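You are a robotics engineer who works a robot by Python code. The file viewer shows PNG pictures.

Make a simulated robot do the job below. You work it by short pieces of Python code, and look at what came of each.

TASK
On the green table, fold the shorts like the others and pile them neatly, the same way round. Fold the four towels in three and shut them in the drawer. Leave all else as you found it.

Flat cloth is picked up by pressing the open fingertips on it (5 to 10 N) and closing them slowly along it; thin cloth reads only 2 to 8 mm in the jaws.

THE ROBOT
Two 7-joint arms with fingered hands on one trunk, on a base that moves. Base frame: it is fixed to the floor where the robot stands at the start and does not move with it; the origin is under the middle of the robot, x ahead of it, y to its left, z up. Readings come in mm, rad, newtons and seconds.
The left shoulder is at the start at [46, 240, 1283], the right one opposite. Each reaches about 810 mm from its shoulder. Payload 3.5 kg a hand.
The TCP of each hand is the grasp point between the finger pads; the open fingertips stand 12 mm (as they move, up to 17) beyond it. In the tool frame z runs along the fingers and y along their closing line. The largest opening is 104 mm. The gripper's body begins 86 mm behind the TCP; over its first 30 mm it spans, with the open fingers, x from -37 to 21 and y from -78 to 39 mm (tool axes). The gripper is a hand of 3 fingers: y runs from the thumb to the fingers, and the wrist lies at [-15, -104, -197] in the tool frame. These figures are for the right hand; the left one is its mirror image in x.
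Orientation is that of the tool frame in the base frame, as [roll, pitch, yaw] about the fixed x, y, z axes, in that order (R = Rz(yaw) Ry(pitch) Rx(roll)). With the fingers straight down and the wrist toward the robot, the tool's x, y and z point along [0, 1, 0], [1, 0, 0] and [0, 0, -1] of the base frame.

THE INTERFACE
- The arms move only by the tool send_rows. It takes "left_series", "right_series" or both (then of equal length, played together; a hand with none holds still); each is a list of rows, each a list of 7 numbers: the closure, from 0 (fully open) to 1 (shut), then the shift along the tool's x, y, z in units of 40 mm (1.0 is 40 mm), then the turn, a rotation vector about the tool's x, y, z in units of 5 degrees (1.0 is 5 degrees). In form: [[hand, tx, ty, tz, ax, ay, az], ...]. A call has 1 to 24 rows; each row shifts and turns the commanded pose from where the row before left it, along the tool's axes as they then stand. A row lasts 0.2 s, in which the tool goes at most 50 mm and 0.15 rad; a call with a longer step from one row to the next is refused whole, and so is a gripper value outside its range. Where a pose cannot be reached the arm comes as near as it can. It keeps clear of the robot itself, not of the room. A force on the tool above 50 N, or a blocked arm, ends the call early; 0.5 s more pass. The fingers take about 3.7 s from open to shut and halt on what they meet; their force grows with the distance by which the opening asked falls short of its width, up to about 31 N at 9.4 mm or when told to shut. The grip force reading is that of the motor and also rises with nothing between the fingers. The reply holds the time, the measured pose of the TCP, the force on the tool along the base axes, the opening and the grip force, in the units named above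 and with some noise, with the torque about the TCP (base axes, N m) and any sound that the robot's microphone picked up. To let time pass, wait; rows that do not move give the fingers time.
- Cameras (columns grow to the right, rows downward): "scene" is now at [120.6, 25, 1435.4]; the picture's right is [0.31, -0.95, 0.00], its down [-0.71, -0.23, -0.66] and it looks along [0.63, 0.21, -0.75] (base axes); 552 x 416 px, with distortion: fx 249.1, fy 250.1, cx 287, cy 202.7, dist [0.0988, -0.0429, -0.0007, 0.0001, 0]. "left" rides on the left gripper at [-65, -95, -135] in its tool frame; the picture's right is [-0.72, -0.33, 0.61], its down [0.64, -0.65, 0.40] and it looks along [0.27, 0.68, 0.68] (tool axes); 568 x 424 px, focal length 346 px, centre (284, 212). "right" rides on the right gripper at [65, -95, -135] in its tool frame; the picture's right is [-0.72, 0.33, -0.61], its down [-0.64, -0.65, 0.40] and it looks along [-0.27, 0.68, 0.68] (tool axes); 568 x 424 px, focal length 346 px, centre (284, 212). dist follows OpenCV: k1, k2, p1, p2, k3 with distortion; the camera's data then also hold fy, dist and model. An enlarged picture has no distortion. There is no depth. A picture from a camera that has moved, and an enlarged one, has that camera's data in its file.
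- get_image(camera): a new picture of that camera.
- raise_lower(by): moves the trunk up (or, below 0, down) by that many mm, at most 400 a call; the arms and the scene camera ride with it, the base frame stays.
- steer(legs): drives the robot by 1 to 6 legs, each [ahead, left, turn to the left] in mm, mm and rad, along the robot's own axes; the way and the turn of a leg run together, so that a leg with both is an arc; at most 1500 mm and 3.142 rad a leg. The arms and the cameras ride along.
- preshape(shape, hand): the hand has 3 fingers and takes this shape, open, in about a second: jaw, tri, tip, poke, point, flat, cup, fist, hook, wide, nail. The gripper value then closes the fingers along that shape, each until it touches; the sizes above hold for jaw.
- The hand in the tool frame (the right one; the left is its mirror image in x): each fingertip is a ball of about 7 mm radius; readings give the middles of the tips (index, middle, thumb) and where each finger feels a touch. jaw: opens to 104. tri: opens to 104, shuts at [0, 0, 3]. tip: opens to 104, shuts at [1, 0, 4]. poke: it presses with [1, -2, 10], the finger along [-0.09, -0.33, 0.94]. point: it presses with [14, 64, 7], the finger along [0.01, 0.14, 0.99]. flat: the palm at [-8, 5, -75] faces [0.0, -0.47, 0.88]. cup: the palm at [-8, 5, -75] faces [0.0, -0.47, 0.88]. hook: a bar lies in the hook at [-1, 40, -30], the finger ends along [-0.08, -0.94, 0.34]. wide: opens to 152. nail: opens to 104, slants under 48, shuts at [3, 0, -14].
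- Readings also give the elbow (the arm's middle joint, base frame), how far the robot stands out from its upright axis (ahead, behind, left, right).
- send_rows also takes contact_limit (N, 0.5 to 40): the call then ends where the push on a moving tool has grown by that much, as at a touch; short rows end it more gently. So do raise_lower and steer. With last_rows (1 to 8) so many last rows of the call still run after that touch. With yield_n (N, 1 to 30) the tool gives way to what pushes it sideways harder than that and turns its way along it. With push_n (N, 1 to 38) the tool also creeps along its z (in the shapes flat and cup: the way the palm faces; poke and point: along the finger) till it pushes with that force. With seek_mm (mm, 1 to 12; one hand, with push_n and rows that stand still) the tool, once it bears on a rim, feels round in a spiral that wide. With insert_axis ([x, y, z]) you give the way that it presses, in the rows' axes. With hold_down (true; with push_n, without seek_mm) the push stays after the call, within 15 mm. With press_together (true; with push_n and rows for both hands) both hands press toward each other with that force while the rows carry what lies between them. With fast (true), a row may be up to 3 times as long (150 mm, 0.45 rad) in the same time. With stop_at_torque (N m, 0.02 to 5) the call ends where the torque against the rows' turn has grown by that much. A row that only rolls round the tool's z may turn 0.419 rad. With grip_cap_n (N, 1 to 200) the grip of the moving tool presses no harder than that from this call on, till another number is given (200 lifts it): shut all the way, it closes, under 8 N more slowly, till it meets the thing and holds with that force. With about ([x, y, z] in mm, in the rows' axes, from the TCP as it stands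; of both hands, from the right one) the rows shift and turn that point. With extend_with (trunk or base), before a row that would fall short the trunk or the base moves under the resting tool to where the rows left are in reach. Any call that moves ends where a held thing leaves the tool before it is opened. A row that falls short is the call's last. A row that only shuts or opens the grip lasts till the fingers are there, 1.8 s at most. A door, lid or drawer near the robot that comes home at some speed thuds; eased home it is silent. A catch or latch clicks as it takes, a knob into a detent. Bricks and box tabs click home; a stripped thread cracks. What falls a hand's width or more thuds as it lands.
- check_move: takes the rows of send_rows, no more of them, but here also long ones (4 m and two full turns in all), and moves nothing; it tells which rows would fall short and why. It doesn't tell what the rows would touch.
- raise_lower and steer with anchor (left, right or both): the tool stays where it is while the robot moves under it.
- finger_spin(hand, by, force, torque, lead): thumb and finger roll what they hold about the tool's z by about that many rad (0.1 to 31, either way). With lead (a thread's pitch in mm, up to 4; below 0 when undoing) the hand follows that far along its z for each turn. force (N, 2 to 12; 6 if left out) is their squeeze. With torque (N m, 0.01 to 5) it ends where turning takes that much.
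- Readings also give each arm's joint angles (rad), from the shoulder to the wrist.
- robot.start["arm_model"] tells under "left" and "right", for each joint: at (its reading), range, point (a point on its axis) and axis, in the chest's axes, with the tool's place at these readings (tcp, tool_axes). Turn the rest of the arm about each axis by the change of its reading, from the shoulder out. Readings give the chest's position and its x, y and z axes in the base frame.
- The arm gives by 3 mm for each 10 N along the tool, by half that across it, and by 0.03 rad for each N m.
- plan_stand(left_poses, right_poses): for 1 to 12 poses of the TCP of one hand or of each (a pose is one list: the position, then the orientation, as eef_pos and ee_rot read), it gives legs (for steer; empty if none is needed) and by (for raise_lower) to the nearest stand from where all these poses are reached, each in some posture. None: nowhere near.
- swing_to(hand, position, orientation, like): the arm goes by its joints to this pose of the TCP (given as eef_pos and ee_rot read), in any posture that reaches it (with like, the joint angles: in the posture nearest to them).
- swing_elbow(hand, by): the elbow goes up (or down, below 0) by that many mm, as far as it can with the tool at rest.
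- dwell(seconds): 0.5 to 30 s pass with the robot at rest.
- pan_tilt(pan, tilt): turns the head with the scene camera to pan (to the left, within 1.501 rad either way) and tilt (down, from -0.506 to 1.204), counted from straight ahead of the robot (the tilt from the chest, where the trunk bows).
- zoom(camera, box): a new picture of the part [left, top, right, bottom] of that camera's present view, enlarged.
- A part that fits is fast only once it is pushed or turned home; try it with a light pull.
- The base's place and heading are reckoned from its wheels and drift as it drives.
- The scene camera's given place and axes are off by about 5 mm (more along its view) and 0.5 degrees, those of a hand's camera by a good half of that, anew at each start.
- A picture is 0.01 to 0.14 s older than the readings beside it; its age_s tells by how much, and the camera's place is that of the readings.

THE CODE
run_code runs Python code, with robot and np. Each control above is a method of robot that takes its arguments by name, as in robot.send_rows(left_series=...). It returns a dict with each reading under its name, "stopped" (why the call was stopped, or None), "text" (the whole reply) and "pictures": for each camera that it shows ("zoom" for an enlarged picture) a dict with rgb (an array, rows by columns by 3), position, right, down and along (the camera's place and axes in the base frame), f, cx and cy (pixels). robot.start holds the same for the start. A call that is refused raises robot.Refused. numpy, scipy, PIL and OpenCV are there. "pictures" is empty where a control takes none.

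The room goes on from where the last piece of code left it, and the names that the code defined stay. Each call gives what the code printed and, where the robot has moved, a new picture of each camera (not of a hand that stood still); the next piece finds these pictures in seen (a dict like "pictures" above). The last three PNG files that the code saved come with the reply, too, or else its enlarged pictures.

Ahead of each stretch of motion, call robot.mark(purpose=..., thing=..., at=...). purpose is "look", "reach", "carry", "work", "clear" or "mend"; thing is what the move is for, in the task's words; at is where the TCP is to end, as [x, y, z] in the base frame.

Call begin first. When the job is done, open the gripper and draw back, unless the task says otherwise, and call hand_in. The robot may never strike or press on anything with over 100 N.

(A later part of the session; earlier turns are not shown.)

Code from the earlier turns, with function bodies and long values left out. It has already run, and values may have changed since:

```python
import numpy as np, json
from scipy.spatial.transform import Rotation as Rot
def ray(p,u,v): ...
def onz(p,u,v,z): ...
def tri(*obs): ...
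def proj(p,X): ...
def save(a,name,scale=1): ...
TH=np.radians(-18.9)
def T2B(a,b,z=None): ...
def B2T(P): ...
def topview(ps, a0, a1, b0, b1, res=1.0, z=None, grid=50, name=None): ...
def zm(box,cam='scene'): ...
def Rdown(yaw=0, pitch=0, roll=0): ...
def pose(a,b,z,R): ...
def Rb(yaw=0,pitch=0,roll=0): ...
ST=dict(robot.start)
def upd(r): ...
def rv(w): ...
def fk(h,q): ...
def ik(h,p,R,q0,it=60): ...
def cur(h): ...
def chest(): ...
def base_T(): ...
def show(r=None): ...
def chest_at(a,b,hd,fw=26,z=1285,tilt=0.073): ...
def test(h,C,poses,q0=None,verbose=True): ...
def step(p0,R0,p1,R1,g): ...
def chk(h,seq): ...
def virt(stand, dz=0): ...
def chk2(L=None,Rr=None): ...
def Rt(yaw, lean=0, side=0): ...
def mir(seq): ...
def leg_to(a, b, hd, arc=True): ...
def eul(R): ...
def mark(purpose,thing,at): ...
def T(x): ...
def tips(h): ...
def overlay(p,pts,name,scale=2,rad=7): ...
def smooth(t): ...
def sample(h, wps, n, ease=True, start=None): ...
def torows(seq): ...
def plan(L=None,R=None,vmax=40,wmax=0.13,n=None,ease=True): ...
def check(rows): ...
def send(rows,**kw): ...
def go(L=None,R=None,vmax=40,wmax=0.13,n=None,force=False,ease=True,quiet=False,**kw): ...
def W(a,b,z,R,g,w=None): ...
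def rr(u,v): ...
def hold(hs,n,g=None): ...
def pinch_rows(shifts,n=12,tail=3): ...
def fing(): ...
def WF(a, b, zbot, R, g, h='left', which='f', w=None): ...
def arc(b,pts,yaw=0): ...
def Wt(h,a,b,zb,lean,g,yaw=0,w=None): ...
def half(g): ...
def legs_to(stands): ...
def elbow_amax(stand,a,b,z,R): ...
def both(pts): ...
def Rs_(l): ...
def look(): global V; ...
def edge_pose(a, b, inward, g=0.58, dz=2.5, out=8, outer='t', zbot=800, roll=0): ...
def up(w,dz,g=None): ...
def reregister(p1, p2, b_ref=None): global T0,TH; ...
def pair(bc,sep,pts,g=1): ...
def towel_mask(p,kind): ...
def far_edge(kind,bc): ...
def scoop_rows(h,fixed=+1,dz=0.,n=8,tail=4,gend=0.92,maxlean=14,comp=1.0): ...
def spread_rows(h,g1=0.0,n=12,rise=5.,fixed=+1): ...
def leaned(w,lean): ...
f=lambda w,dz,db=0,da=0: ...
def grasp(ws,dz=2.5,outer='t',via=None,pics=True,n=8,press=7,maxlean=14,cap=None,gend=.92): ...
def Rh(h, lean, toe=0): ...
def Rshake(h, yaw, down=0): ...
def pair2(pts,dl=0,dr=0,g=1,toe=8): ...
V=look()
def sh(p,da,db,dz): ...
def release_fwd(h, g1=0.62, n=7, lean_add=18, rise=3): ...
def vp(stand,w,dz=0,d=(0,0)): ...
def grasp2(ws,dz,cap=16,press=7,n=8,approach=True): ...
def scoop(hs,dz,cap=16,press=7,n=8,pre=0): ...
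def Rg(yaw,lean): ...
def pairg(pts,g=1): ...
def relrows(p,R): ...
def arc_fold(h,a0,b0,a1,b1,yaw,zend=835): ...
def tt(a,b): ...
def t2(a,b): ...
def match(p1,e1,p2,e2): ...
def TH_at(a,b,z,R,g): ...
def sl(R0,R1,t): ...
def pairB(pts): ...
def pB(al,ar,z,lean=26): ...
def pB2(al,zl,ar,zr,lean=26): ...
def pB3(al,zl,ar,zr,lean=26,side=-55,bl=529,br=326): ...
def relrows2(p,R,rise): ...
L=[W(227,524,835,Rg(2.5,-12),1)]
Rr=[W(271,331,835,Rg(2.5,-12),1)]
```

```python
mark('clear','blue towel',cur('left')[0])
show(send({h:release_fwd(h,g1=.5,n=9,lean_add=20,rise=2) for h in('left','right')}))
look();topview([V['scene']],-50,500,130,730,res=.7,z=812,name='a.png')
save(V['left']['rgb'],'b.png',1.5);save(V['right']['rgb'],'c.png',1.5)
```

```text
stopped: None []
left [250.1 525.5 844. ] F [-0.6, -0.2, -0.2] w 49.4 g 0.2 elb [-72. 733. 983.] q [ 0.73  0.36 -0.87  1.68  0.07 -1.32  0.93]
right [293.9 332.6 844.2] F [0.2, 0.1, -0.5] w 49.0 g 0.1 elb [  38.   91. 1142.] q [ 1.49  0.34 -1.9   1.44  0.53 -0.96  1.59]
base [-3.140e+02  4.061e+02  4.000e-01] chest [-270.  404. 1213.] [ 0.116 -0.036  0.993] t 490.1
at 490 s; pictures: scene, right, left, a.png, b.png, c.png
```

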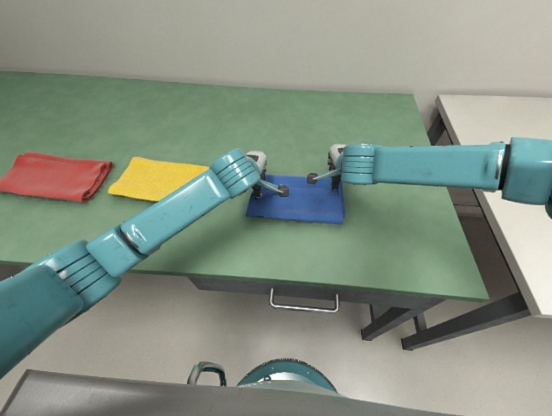

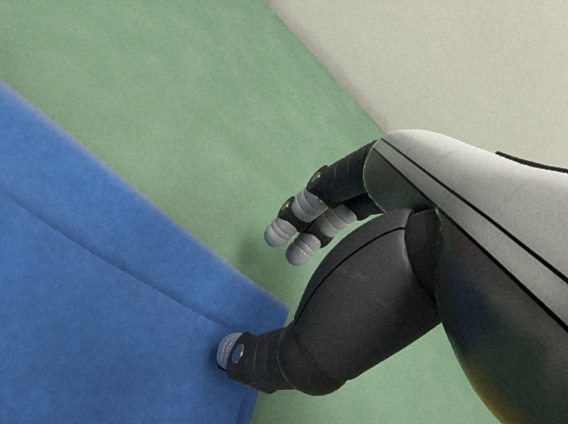

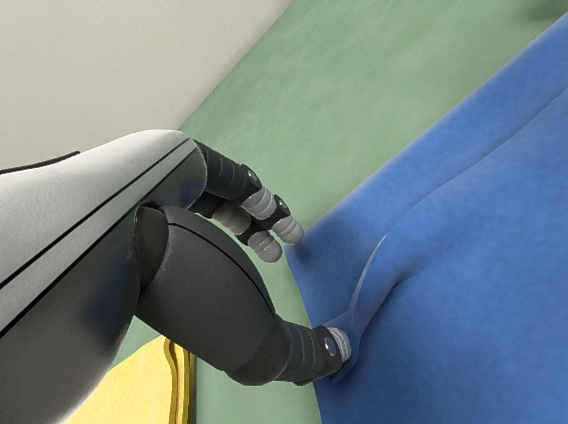

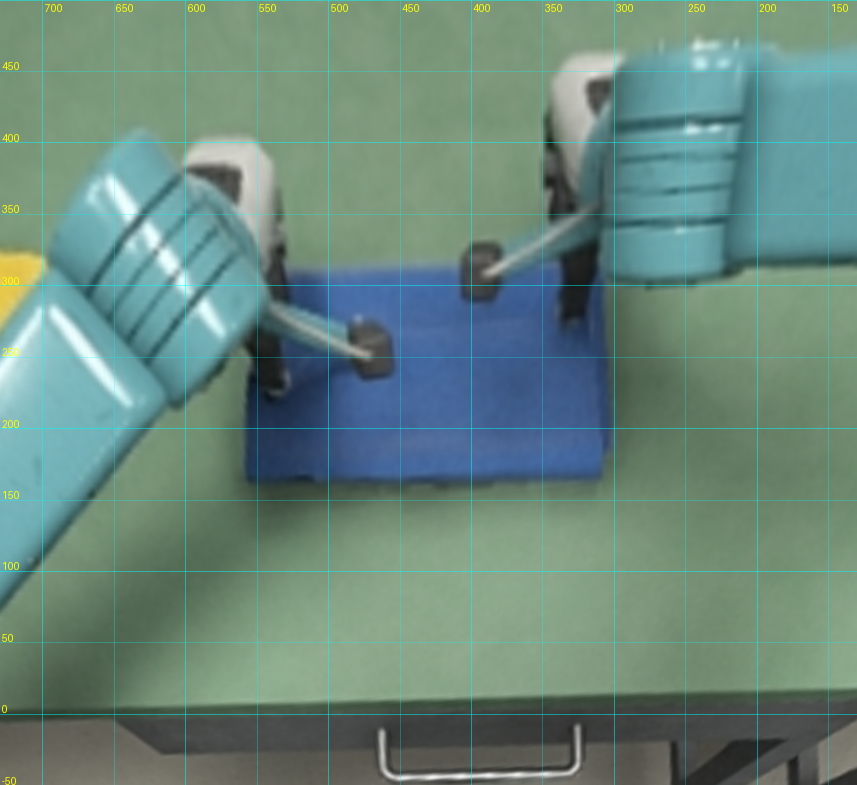

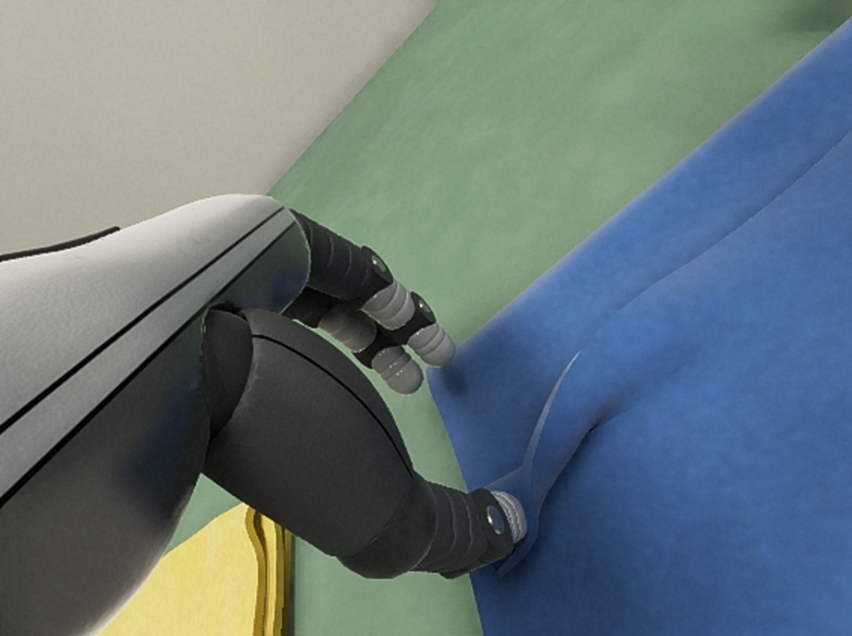

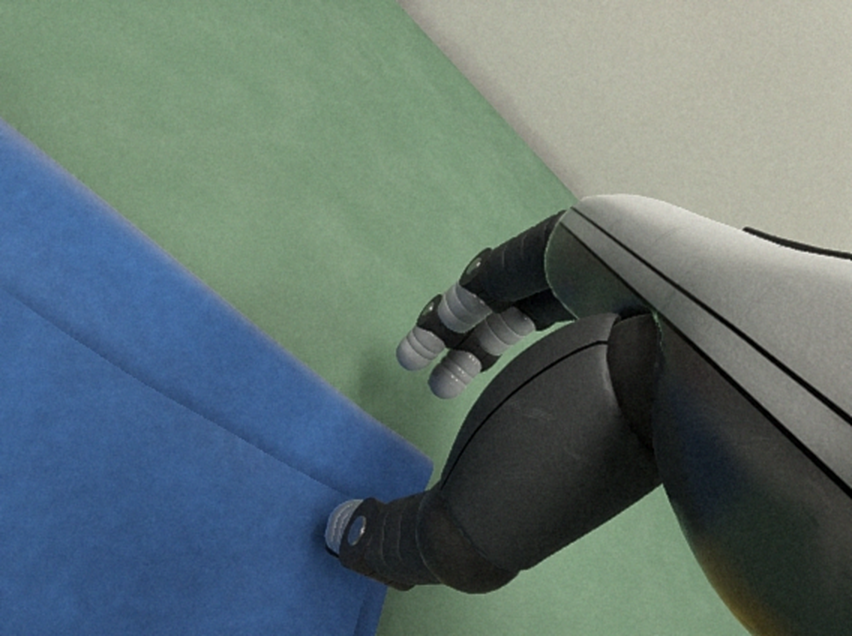

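```python
go([W(272,526,850,Rg(2.5,8),.5),W(292,528,866,Rg(2.5,8),.5),W(270,560,915,Rt(0,10),.5),W(160,620,950,Rt(0,15),.5)],
   [W(298,332,856,Rg(2.5,8),.5),W(298,328,872,Rg(2.5,8),.5),W(270,300,915,Rt(0,10),.5),W(160,215,950,Rt(0,15),.5)],vmax=34)
print(ST['text'])
look();save(zm([220,150,380,250])['rgb'],'a.png',1.5);ZD=zm([170,250,470,380]);save(ZD['rgb'],'b.png',2)
topview([V['scene']],-100,500,0,1000,res=1,z=812,name='c.png')
```

```text
stopped: None []
left [159.8 620.4 949.2] F [0.1, -0.3, 0.1] w 49.8 g 0.0 elb [-143.  854. 1019.] q [ 0.54  0.82 -0.65  2.35  0.23 -1.44  0.94]
right [159.8 214.1 949.9] F [0.3, 0.7, -0.4] w 49.4 g 0.1 elb [ -46.  -62. 1198.] q [ 1.69  0.94 -1.97  2.36  0.34 -1.33  1.73]
base [-3.140e+02  4.061e+02  4.000e-01] chest [-270.  404. 1213.] [ 0.116 -0.036  0.993] t 492.5
t: 492.5
left_eef_pos: [1041.9, 400.1, 949.2]
left_ee_rot: [2.873, 0.002, 1.256]
left_ft_force: [0.1, -0.3, 0.1]
left_moment: [0.05, 0.01, 0.04]
left_width: 49.8
left_grasp_force: 0.0
left_shape: jaw
left_fingertips: [[-6.3, 33.3, 3.9], [11.0, 32.8, 4.8], [-0.3, -33.1, 2.8]]
left_joint angles: [0.539, 0.815, -0.651, 2.351, 0.229, -1.443, 0.942]
left_elbow: [825.0, 715.0, 1018.9]
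right_eef_pos: [917.4, 13.3, 949.9]
right_ee_rot: [2.882, 0.002, 1.256]
right_ft_force: [0.3, 0.7, -0.4]
right_moment: [-0.11, 0.01, -0.09]
right_width: 49.4
right_grasp_force: 0.1
right_shape: jaw
right_fingertips: [[6.4, 33.3, 3.8], [-11.2, 33.5, 4.4], [-0.3, -33.9, 3.2]]
right_joint angles: [1.686, 0.935, -1.969, 2.356, 0.335, -1.326, 1.733]
right_elbow: [637.0, -186.0, 1198.0]
left joints allow a turn about the tool's z of: [4.363, -0.698]
right joints allow a turn about the tool's z of: [1.396, -1.047]
trunk travel left (down, up): [-307.0, 447.0]
robot x, y, heading: [525.2, 341.2, -0.305]
stands out: [530.0, 240.0, 520.0, 540.0]
chest position: [566.9, 325.9, 1213.1]
chest axes: [[0.9473, -0.2963, -0.1217], [0.2985, 0.9544, 0.0], [0.1161, -0.0363, 0.9926]]
head pan, tilt: [0.099, 0.948]
stops so far: 1
at 492 s; pictures: scene, right, left, a.png, b.png, c.png
```

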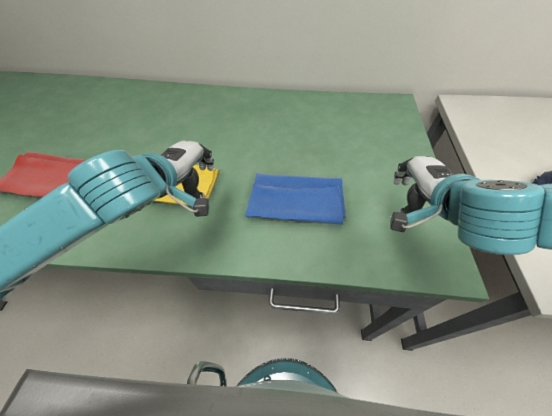

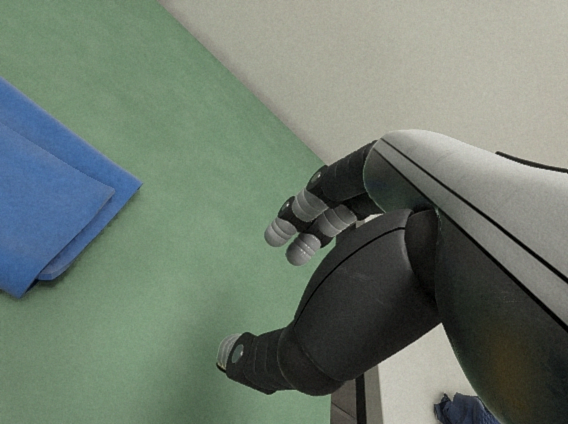

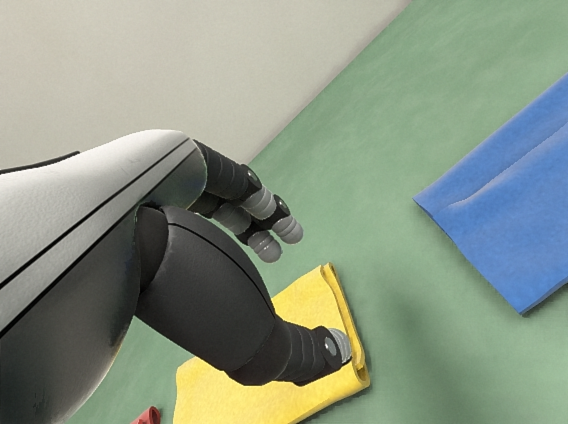

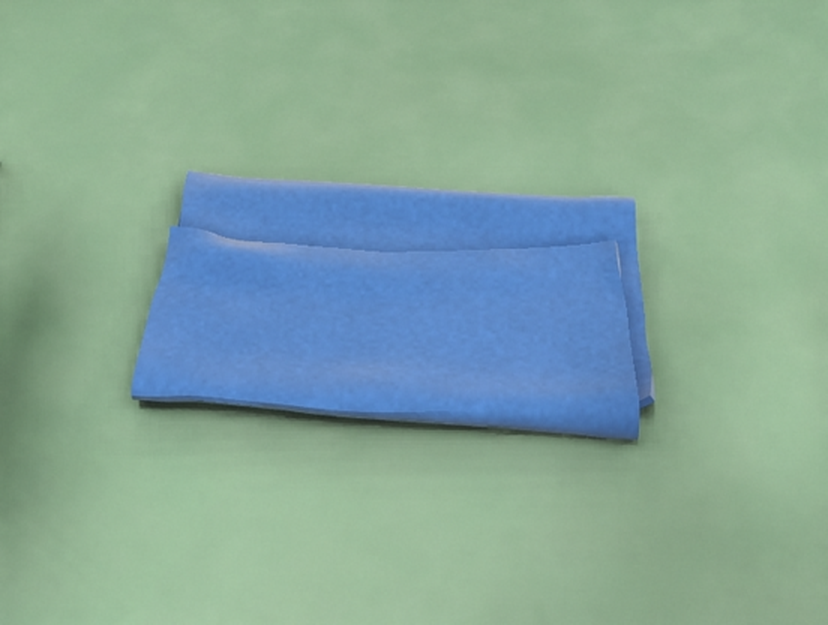

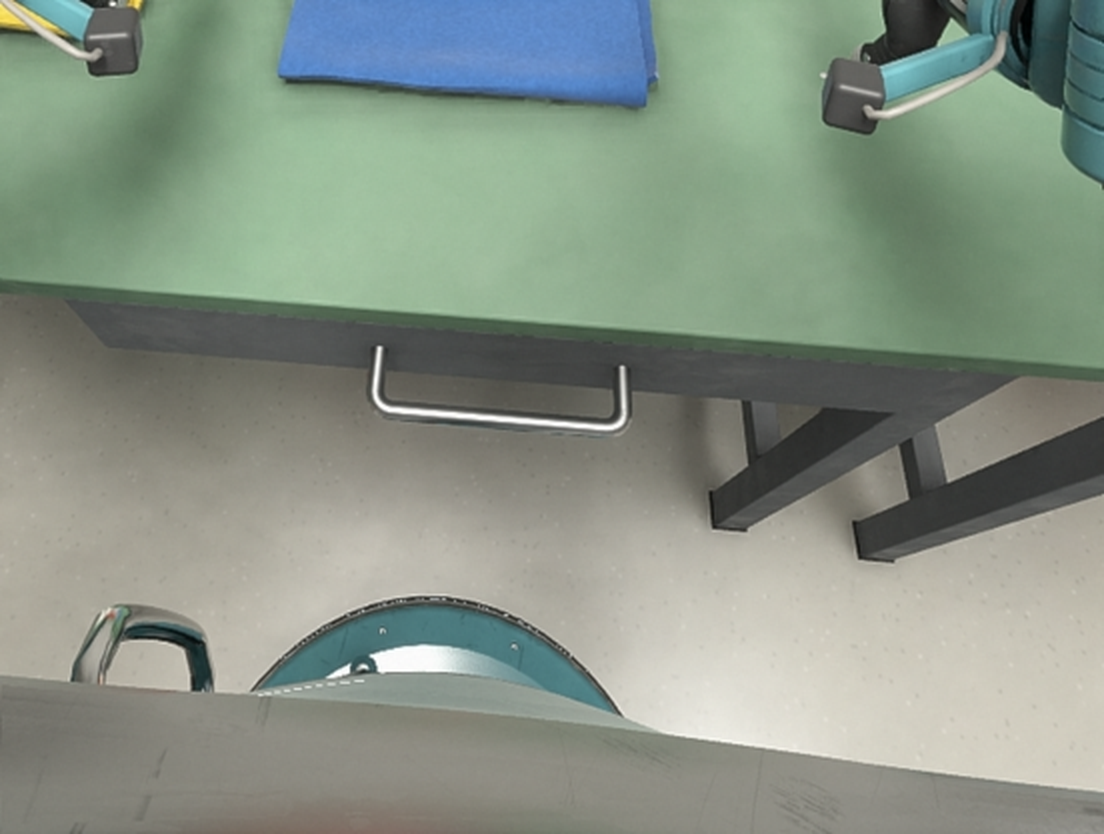

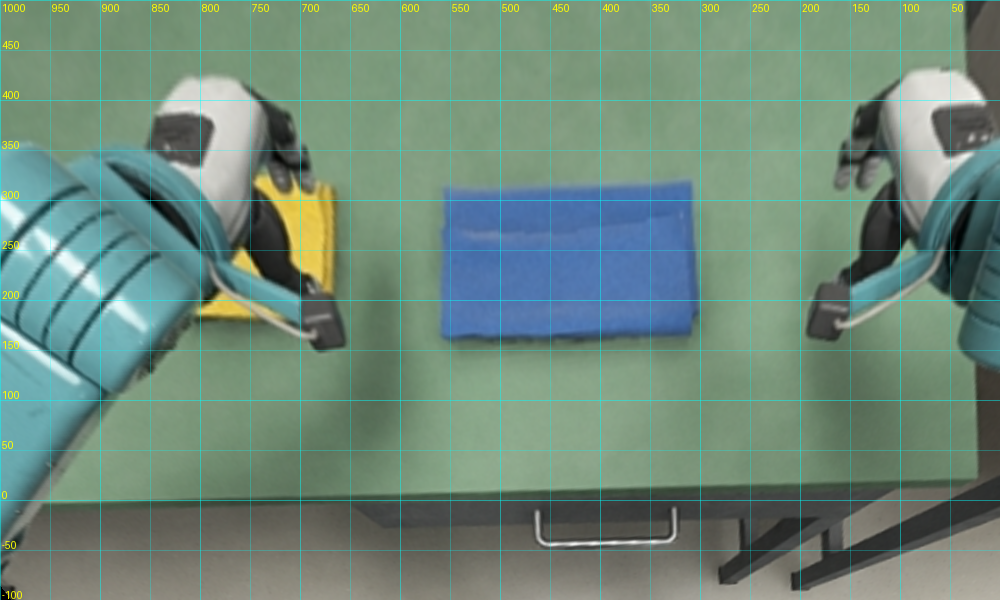

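```python
def end_pose(h,a,b,inward,g=.5,dz=13,roll=0,out=9,zbot=800):
    hh=half(g);l=np.arcsin(dz/(2*hh))
    R=Rot.from_euler('z',TH).as_matrix()@Rb(inward)@rv(np.array([0,np.radians(roll),0]))@rv(np.array([-l,0,0]))
    u=np.array([np.cos(np.radians(inward)),np.sin(np.radians(inward))])
    return T2B(a-out*u[0],b-out*u[1],zbot+9.5)-R@np.array([0,-hh,3.]),R,g
w=end_pose('left',230,552,-90,roll=15);print(np.round(Rot.from_euler('z',-TH).as_matrix()@w[1],2))
for sa in (-420,-440,-460):
  for yaw,roll in ((90,0),(80,10),(80,18),(70,10),(70,20)):
    st=(sa,428,0);wl=end_pose('left',232,552,-yaw,roll=roll);wr=end_pose('right',232,302,yaw,roll=-roll)
    t=chk2([vp(st,wl,60),vp(st,wl),vp(st,wl,-5,(0,-22))],[vp(st,wr,60),vp(st,wr),vp(st,wr,-5,(0,22))])
    import re
    print(sa,yaw,roll,'OK' if 'every' in t else re.findall(r'(left|right) hand.*?\(row \d: (.*?); short by ([\d.]+) mm',t))
```

```text
[[ 0.97 -0.05  0.25]
 [-0.   -0.98 -0.19]
 [ 0.26  0.18 -0.95]]
-420 90 0 [('left', 'the arm is stretched', '23.0'), ('right', 'the arm is stretched', '21.0')]
-420 80 10 [('left', 'the arm is stretched', '27.0'), ('right', 'the arm is stretched', '23.0')]
-420 80 18 OK
-420 70 10 OK
-420 70 20 OK
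-440 90 0 [('left', 'the arm is stretched', '34.0'), ('right', 'the arm is stretched', '32.0')]
-440 80 10 [('left', 'the arm is stretched', '8.0'), ('right', 'the arm is stretched', '6.0')]
-440 80 18 [('left', 'the arm is stretched', '19.0'), ('right', 'the arm is stretched', '14.0')]
-440 70 10 [('left', 'the arm is stretched', '30.0'), ('right', 'the arm is stretched', '28.0')]
-440 70 20 OK
-460 90 0 [('left', 'the arm is stretched', '46.0'), ('right', 'the arm is stretched', '44.0')]
-460 80 10 [('left', 'the arm is stretched', '21.0'), ('right', 'joint 3 at its end (1 is at the shoulder)', '18.0')]
-460 80 18 [('left', 'the arm is stretched', '5.0'), ('right', 'the arm is stretched', '4.0')]
-460 70 10 [('left', 'the arm is stretched', '8.0'), ('right', 'joint 3 at its end (1 is at the shoulder)', '7.0')]
-460 70 20 [('left', 'the arm is stretched', '12.0'), ('right', 'the arm is stretched', '9.0')]
at 492 s; pictures: scene
```

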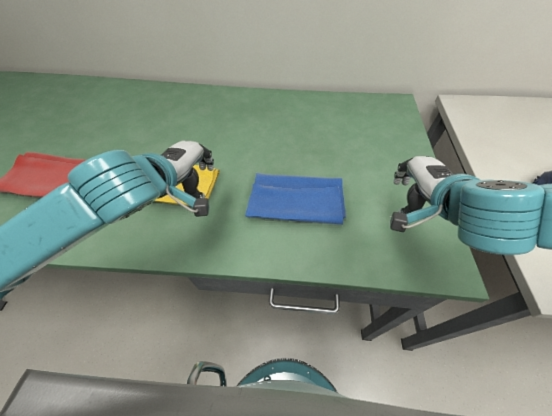

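```python
Rk=Rg(1.5,-18);gk=.2
def rk(h,a,z): return WF(a+(0 if h=='left' else 4),508 if h=='left' else 348,z,Rk,gk,h,'f')
L=[W(270,540,915,Rg(0,-5),.3),rk('left',334,845),rk('left',334,803)];Rr=[W(270,315,915,Rg(0,-5),.3),rk('right',334,845),rk('right',334,803)]
L2=[rk('left',206,803)];R2=[rk('right',206,803)]
print(check(plan(L+L2,Rr+R2,30)))
mark('reach','blue towel',L[-1][0])
go(L,Rr,vmax=34)
print([B2T(x).round(1) for h in('left','right') for x in tips(h)])
look();save(V['left']['rgb'],'b.png',1.5);save(V['right']['rgb'],'c.png',1.5)
```

```text
every row is in reach
stopped: None []
left [288.3 504.6 830.8] F [-0.7, 0.6, 0.4] w 83.6 g 0.0 elb [   4.  653. 1050.] q [ 1.07  0.09 -0.82  0.95  0.51 -1.38  0.6 ]
right [292.6 350.5 832.1] F [0.1, -3.4, 0.6] w 84.0 g 0.0 elb [  47.  166. 1141.] q [ 1.48  0.09 -1.8   0.84  1.32 -1.    0.86]
base [-3.140e+02  4.061e+02  4.000e-01] chest [-270.  404. 1214.] [ 0.116 -0.036  0.993] t 494.9
[array([333.7, 499.3, 812.1]), array([333.4, 517. , 810.2]), array([240.5, 503.2, 843.3]), array([336.6, 359. , 812.7]), array([337.6, 341.1, 814.1]), array([244.3, 348.3, 845.2])]
at 495 s; pictures: scene, right, left, b.png, c.png
```

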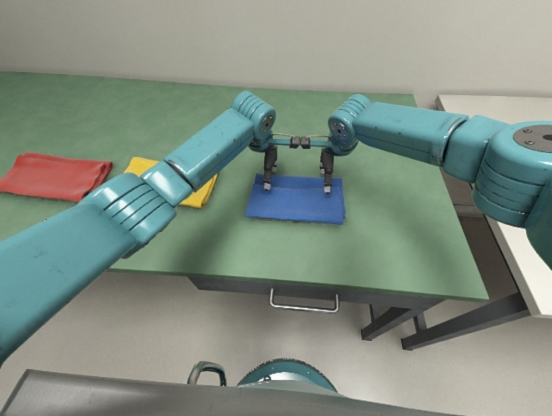

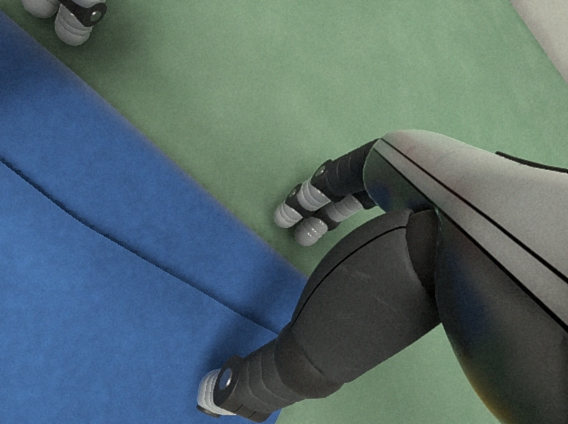

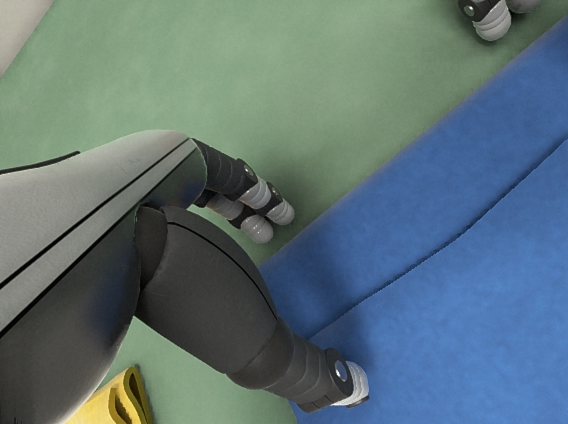

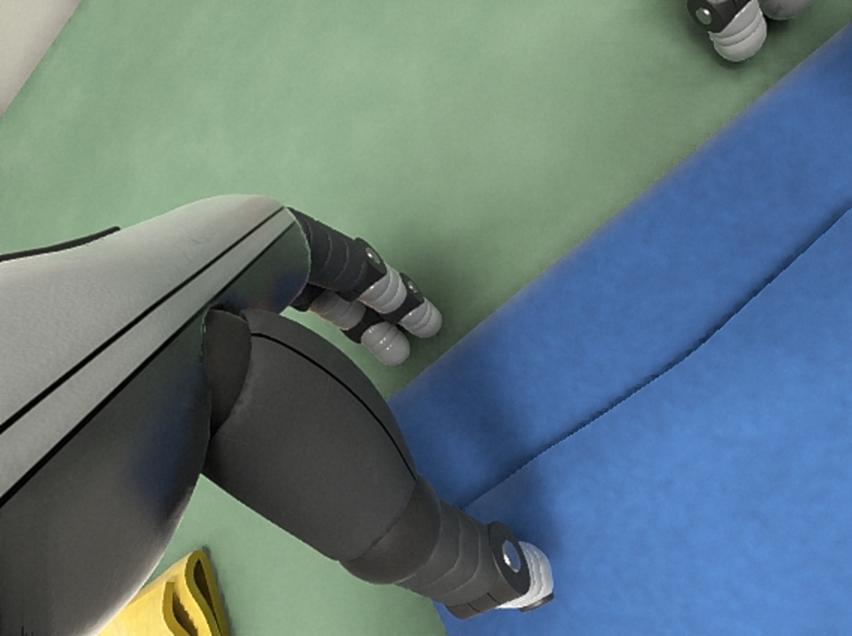

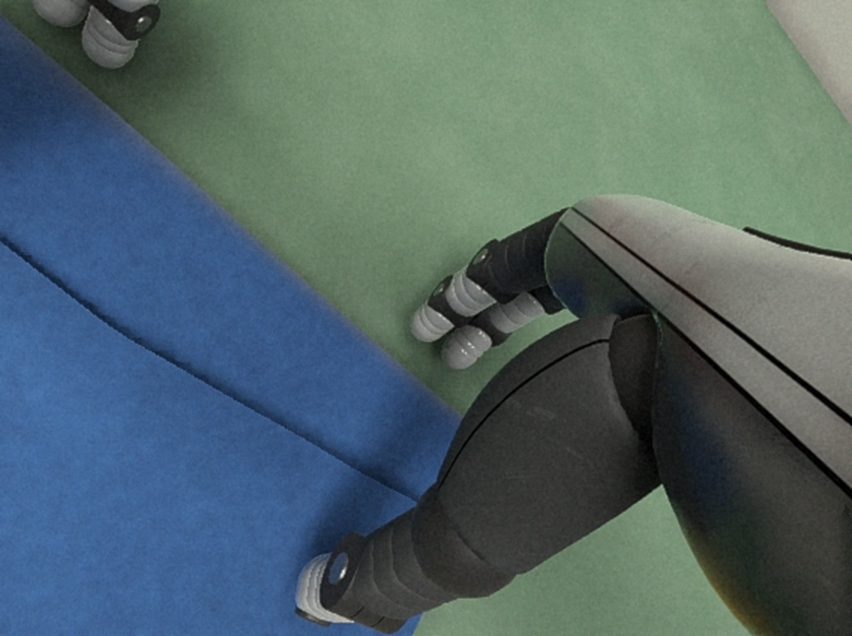

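```python
def rk(h,a,z): return WF(a+(0 if h=='left' else 4),520 if h=='left' else 336,z,Rk,gk,h,'f')
L2=[rk('left',326,803),rk('left',290,803),rk('left',206,803)];R2=[rk('right',326,802),rk('right',290,802),rk('right',206,802)]
mark('work','blue towel',L2[-1][0])
go(L2,R2,vmax=20)
look();topview([V['scene']],-50,400,130,730,res=.7,z=812,name='a.png');save(V['left']['rgb'],'b.png',1.5);save(V['right']['rgb'],'c.png',1.5)
```

```text
stopped: None []
left [159.8 516.1 831.6] F [-0.4, -1.0, 0.8] w 83.6 g 0.0 elb [-64. 730. 989.] q [ 0.76  0.35 -0.85  1.73  0.45 -1.67  0.87]
right [164.2 337.7 830.4] F [1.0, -1.7, 0.6] w 84.0 g 0.1 elb [  39.   81. 1159.] q [ 1.54  0.37 -1.92  1.65  1.03 -1.14  1.46]
base [-3.140e+02  4.061e+02  4.000e-01] chest [-270.  404. 1214.] [ 0.116 -0.036  0.993] t 497.2
at 497 s; pictures: scene, right, left, a.png, b.png, c.png
```

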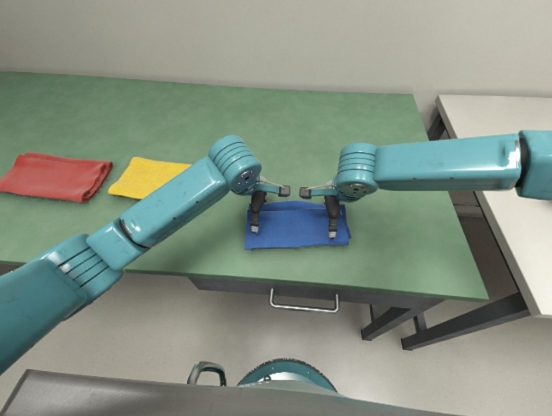

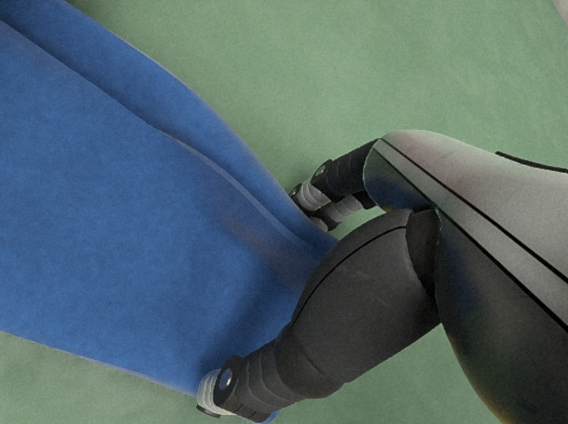

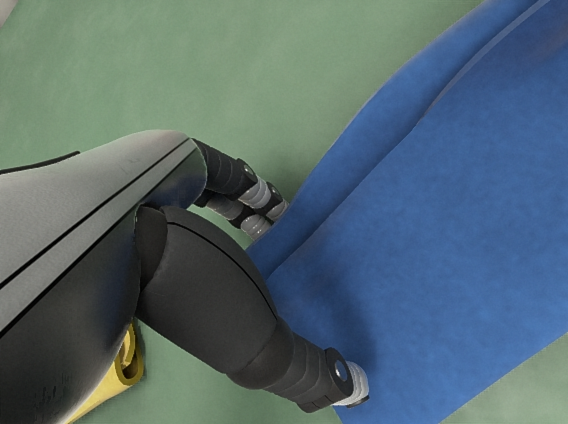

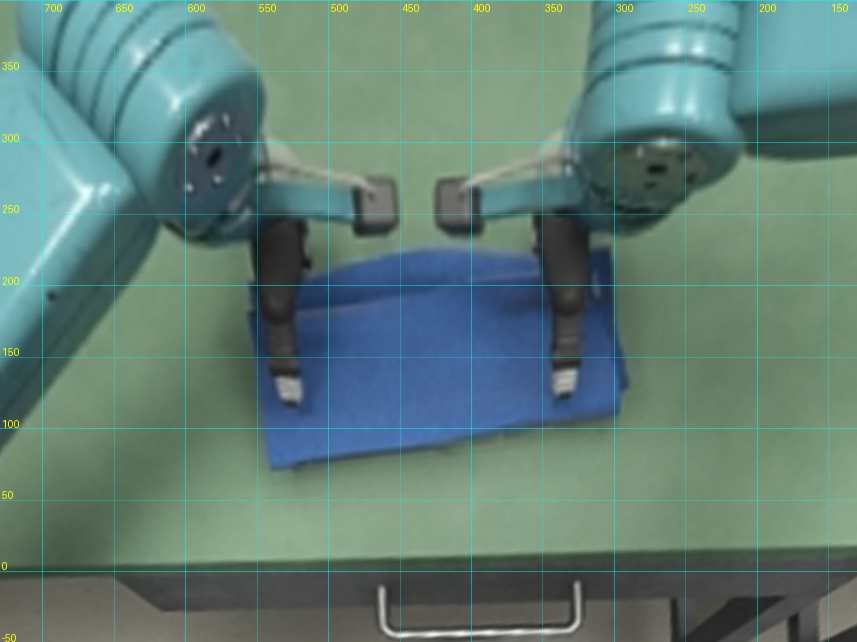

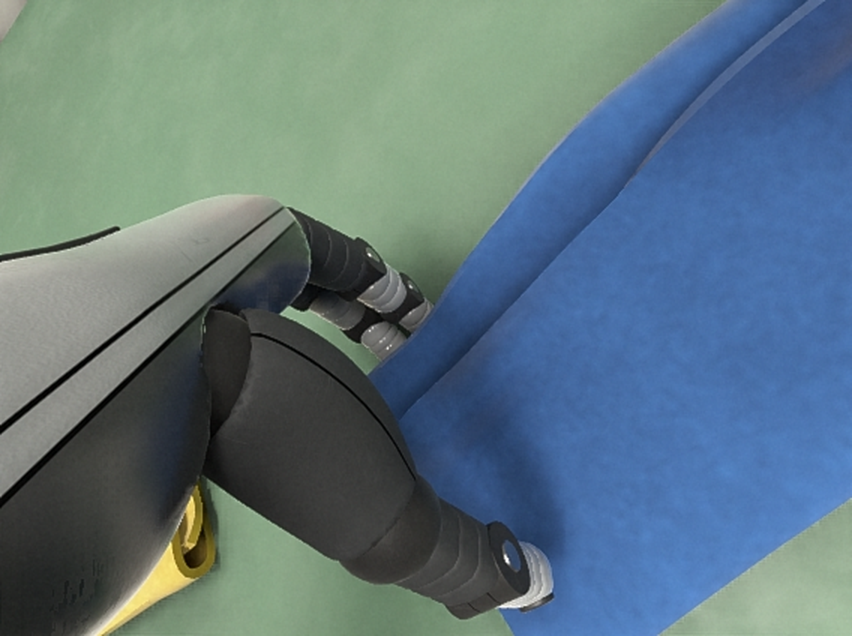

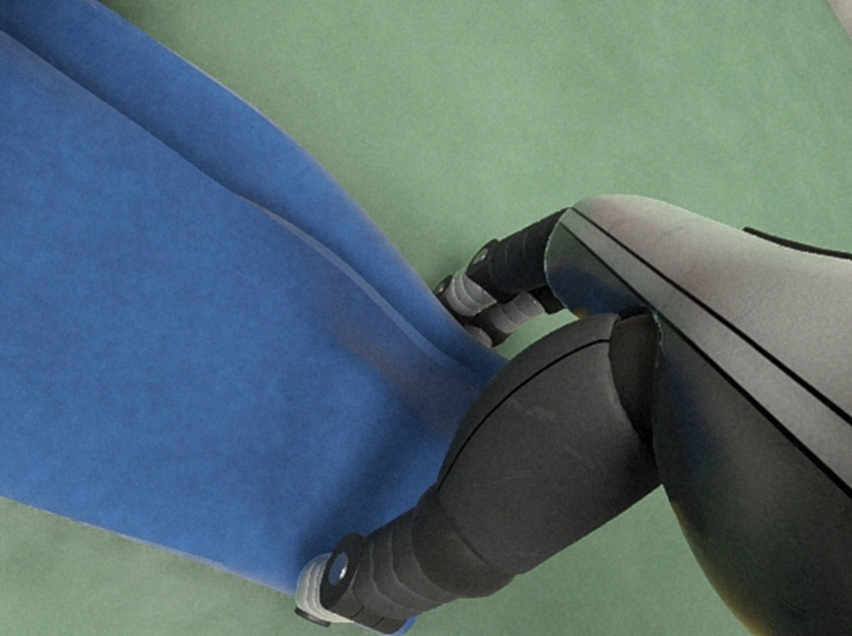

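```python
mark('clear','blue towel',T2B(200,560,900))
L=[rk('left',240,803),rk('left',255,825),W(190,570,915,Rg(0,0),.3)];Rr=[rk('right',250,802),rk('right',265,825),W(190,275,915,Rg(0,0),.3)]
go(L,Rr,vmax=24)
look();topview([V['scene']],-50,400,130,730,res=.7,z=812,name='a.png');save(zm([220,170,380,270])['rgb'],'b.png',1.5);save(V['right']['rgb'],'c.png',1.5)
```

```text
stopped: None []
left [189.7 570.  915.2] F [-0.7, -0.2, 0.0] w 74.5 g 0.0 elb [ -77.  787. 1008.] q [ 0.76  0.55 -0.75  2.03  0.38 -1.62  0.85]
right [189.6 274.9 914.9] F [0.3, 0.1, 0.0] w 74.5 g 0.0 elb [  11.    6. 1206.] q [ 1.72  0.65 -1.94  2.01  0.74 -1.2   1.63]
base [-3.140e+02  4.061e+02  4.000e-01] chest [-269.  404. 1213.] [ 0.116 -0.036  0.992] t 499.4
at 499 s; pictures: scene, right, left, a.png, b.png, c.png
```

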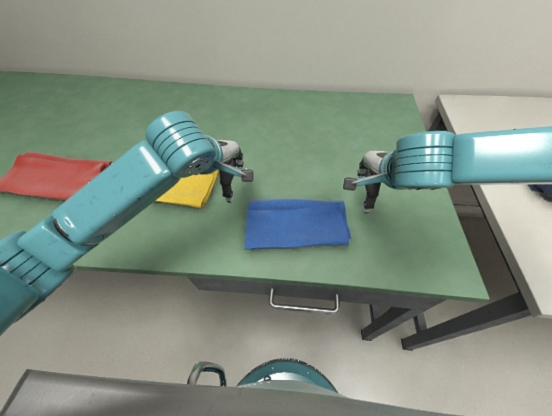

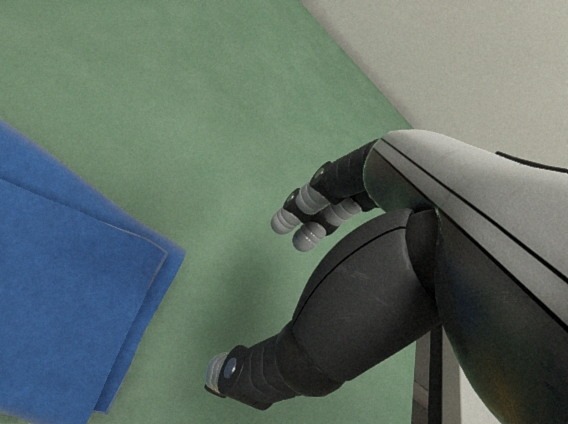

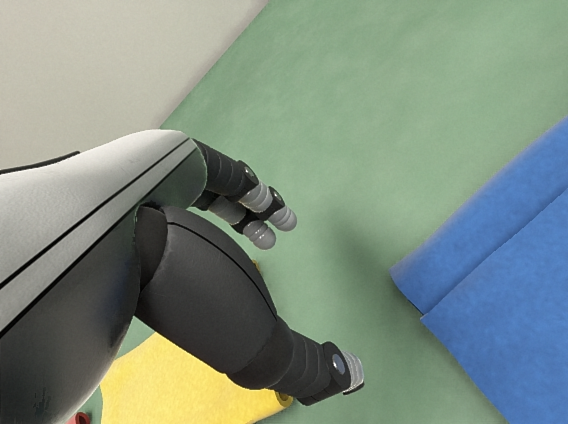

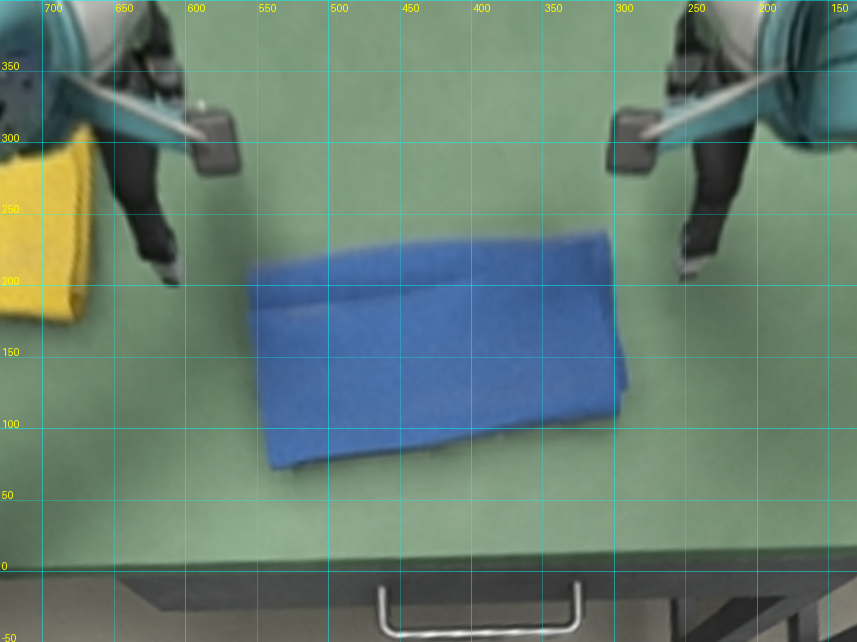

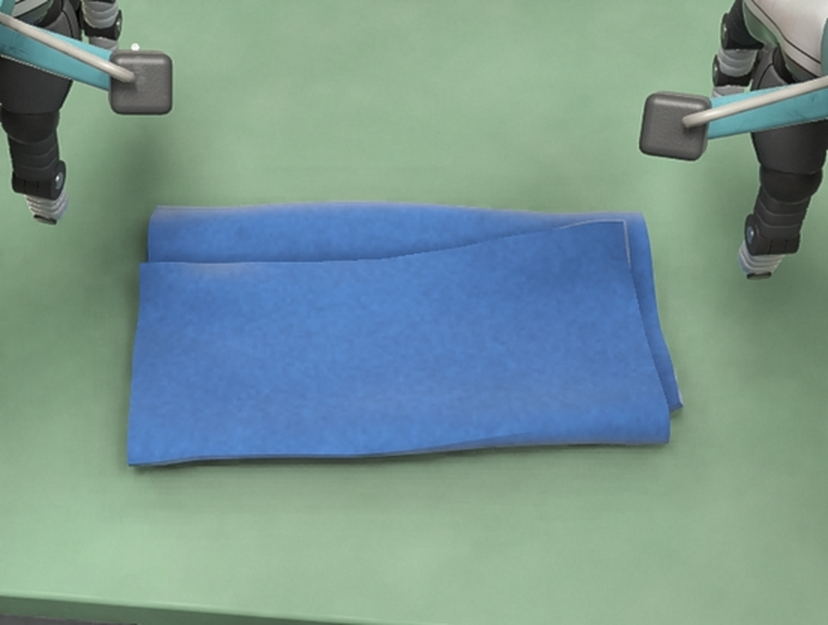

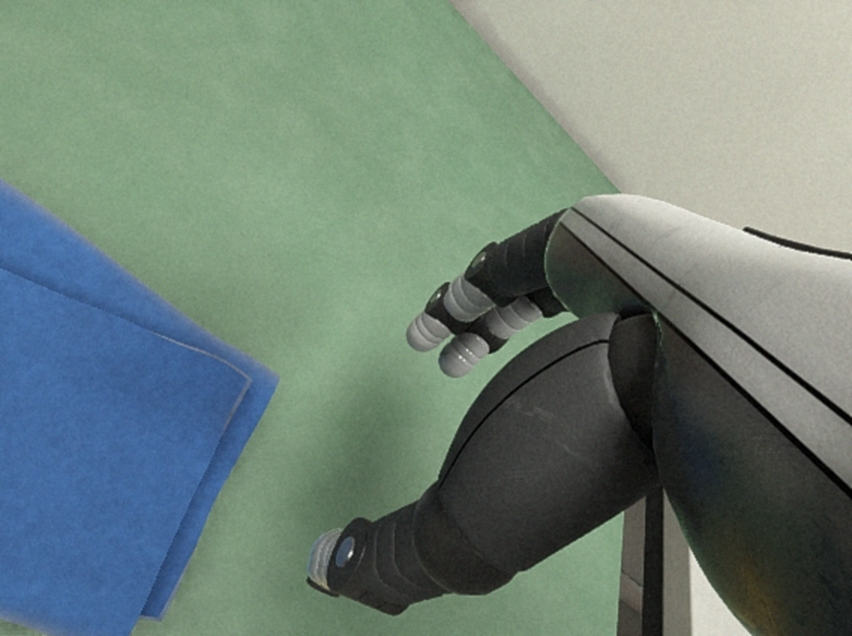

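```python
mark('reach','drawer',T2B(-35,395,728))
show(robot.steer(legs=[leg_to(-600,480,1.7)]))
look();ZD=zm([240,150,440,280]);save(ZD['rgb'],'a.png',2);save(V['right']['rgb'],'b.png',2);save(V['left']['rgb'],'c.png',2)
```

```text
stopped: None []
left [-96.2 653.5 915.4] F [-0.5, -0.3, -0.4] w 74.5 g 0.1 elb [-367.  864. 1008.] q [ 0.76  0.55 -0.75  2.03  0.38 -1.62  0.85]
right [-89.3 358.8 915.2] F [0.5, -0.1, 0.3] w 74.9 g 0.1 elb [-262.   86. 1206.] q [ 1.72  0.64 -1.94  2.01  0.75 -1.2   1.63]
base [-596.6  477.6    2. ] chest [-552.  477. 1213.] [ 0.117 -0.033  0.993] t 501.7
at 502 s; pictures: scene, right, left, a.png, b.png, c.png
```

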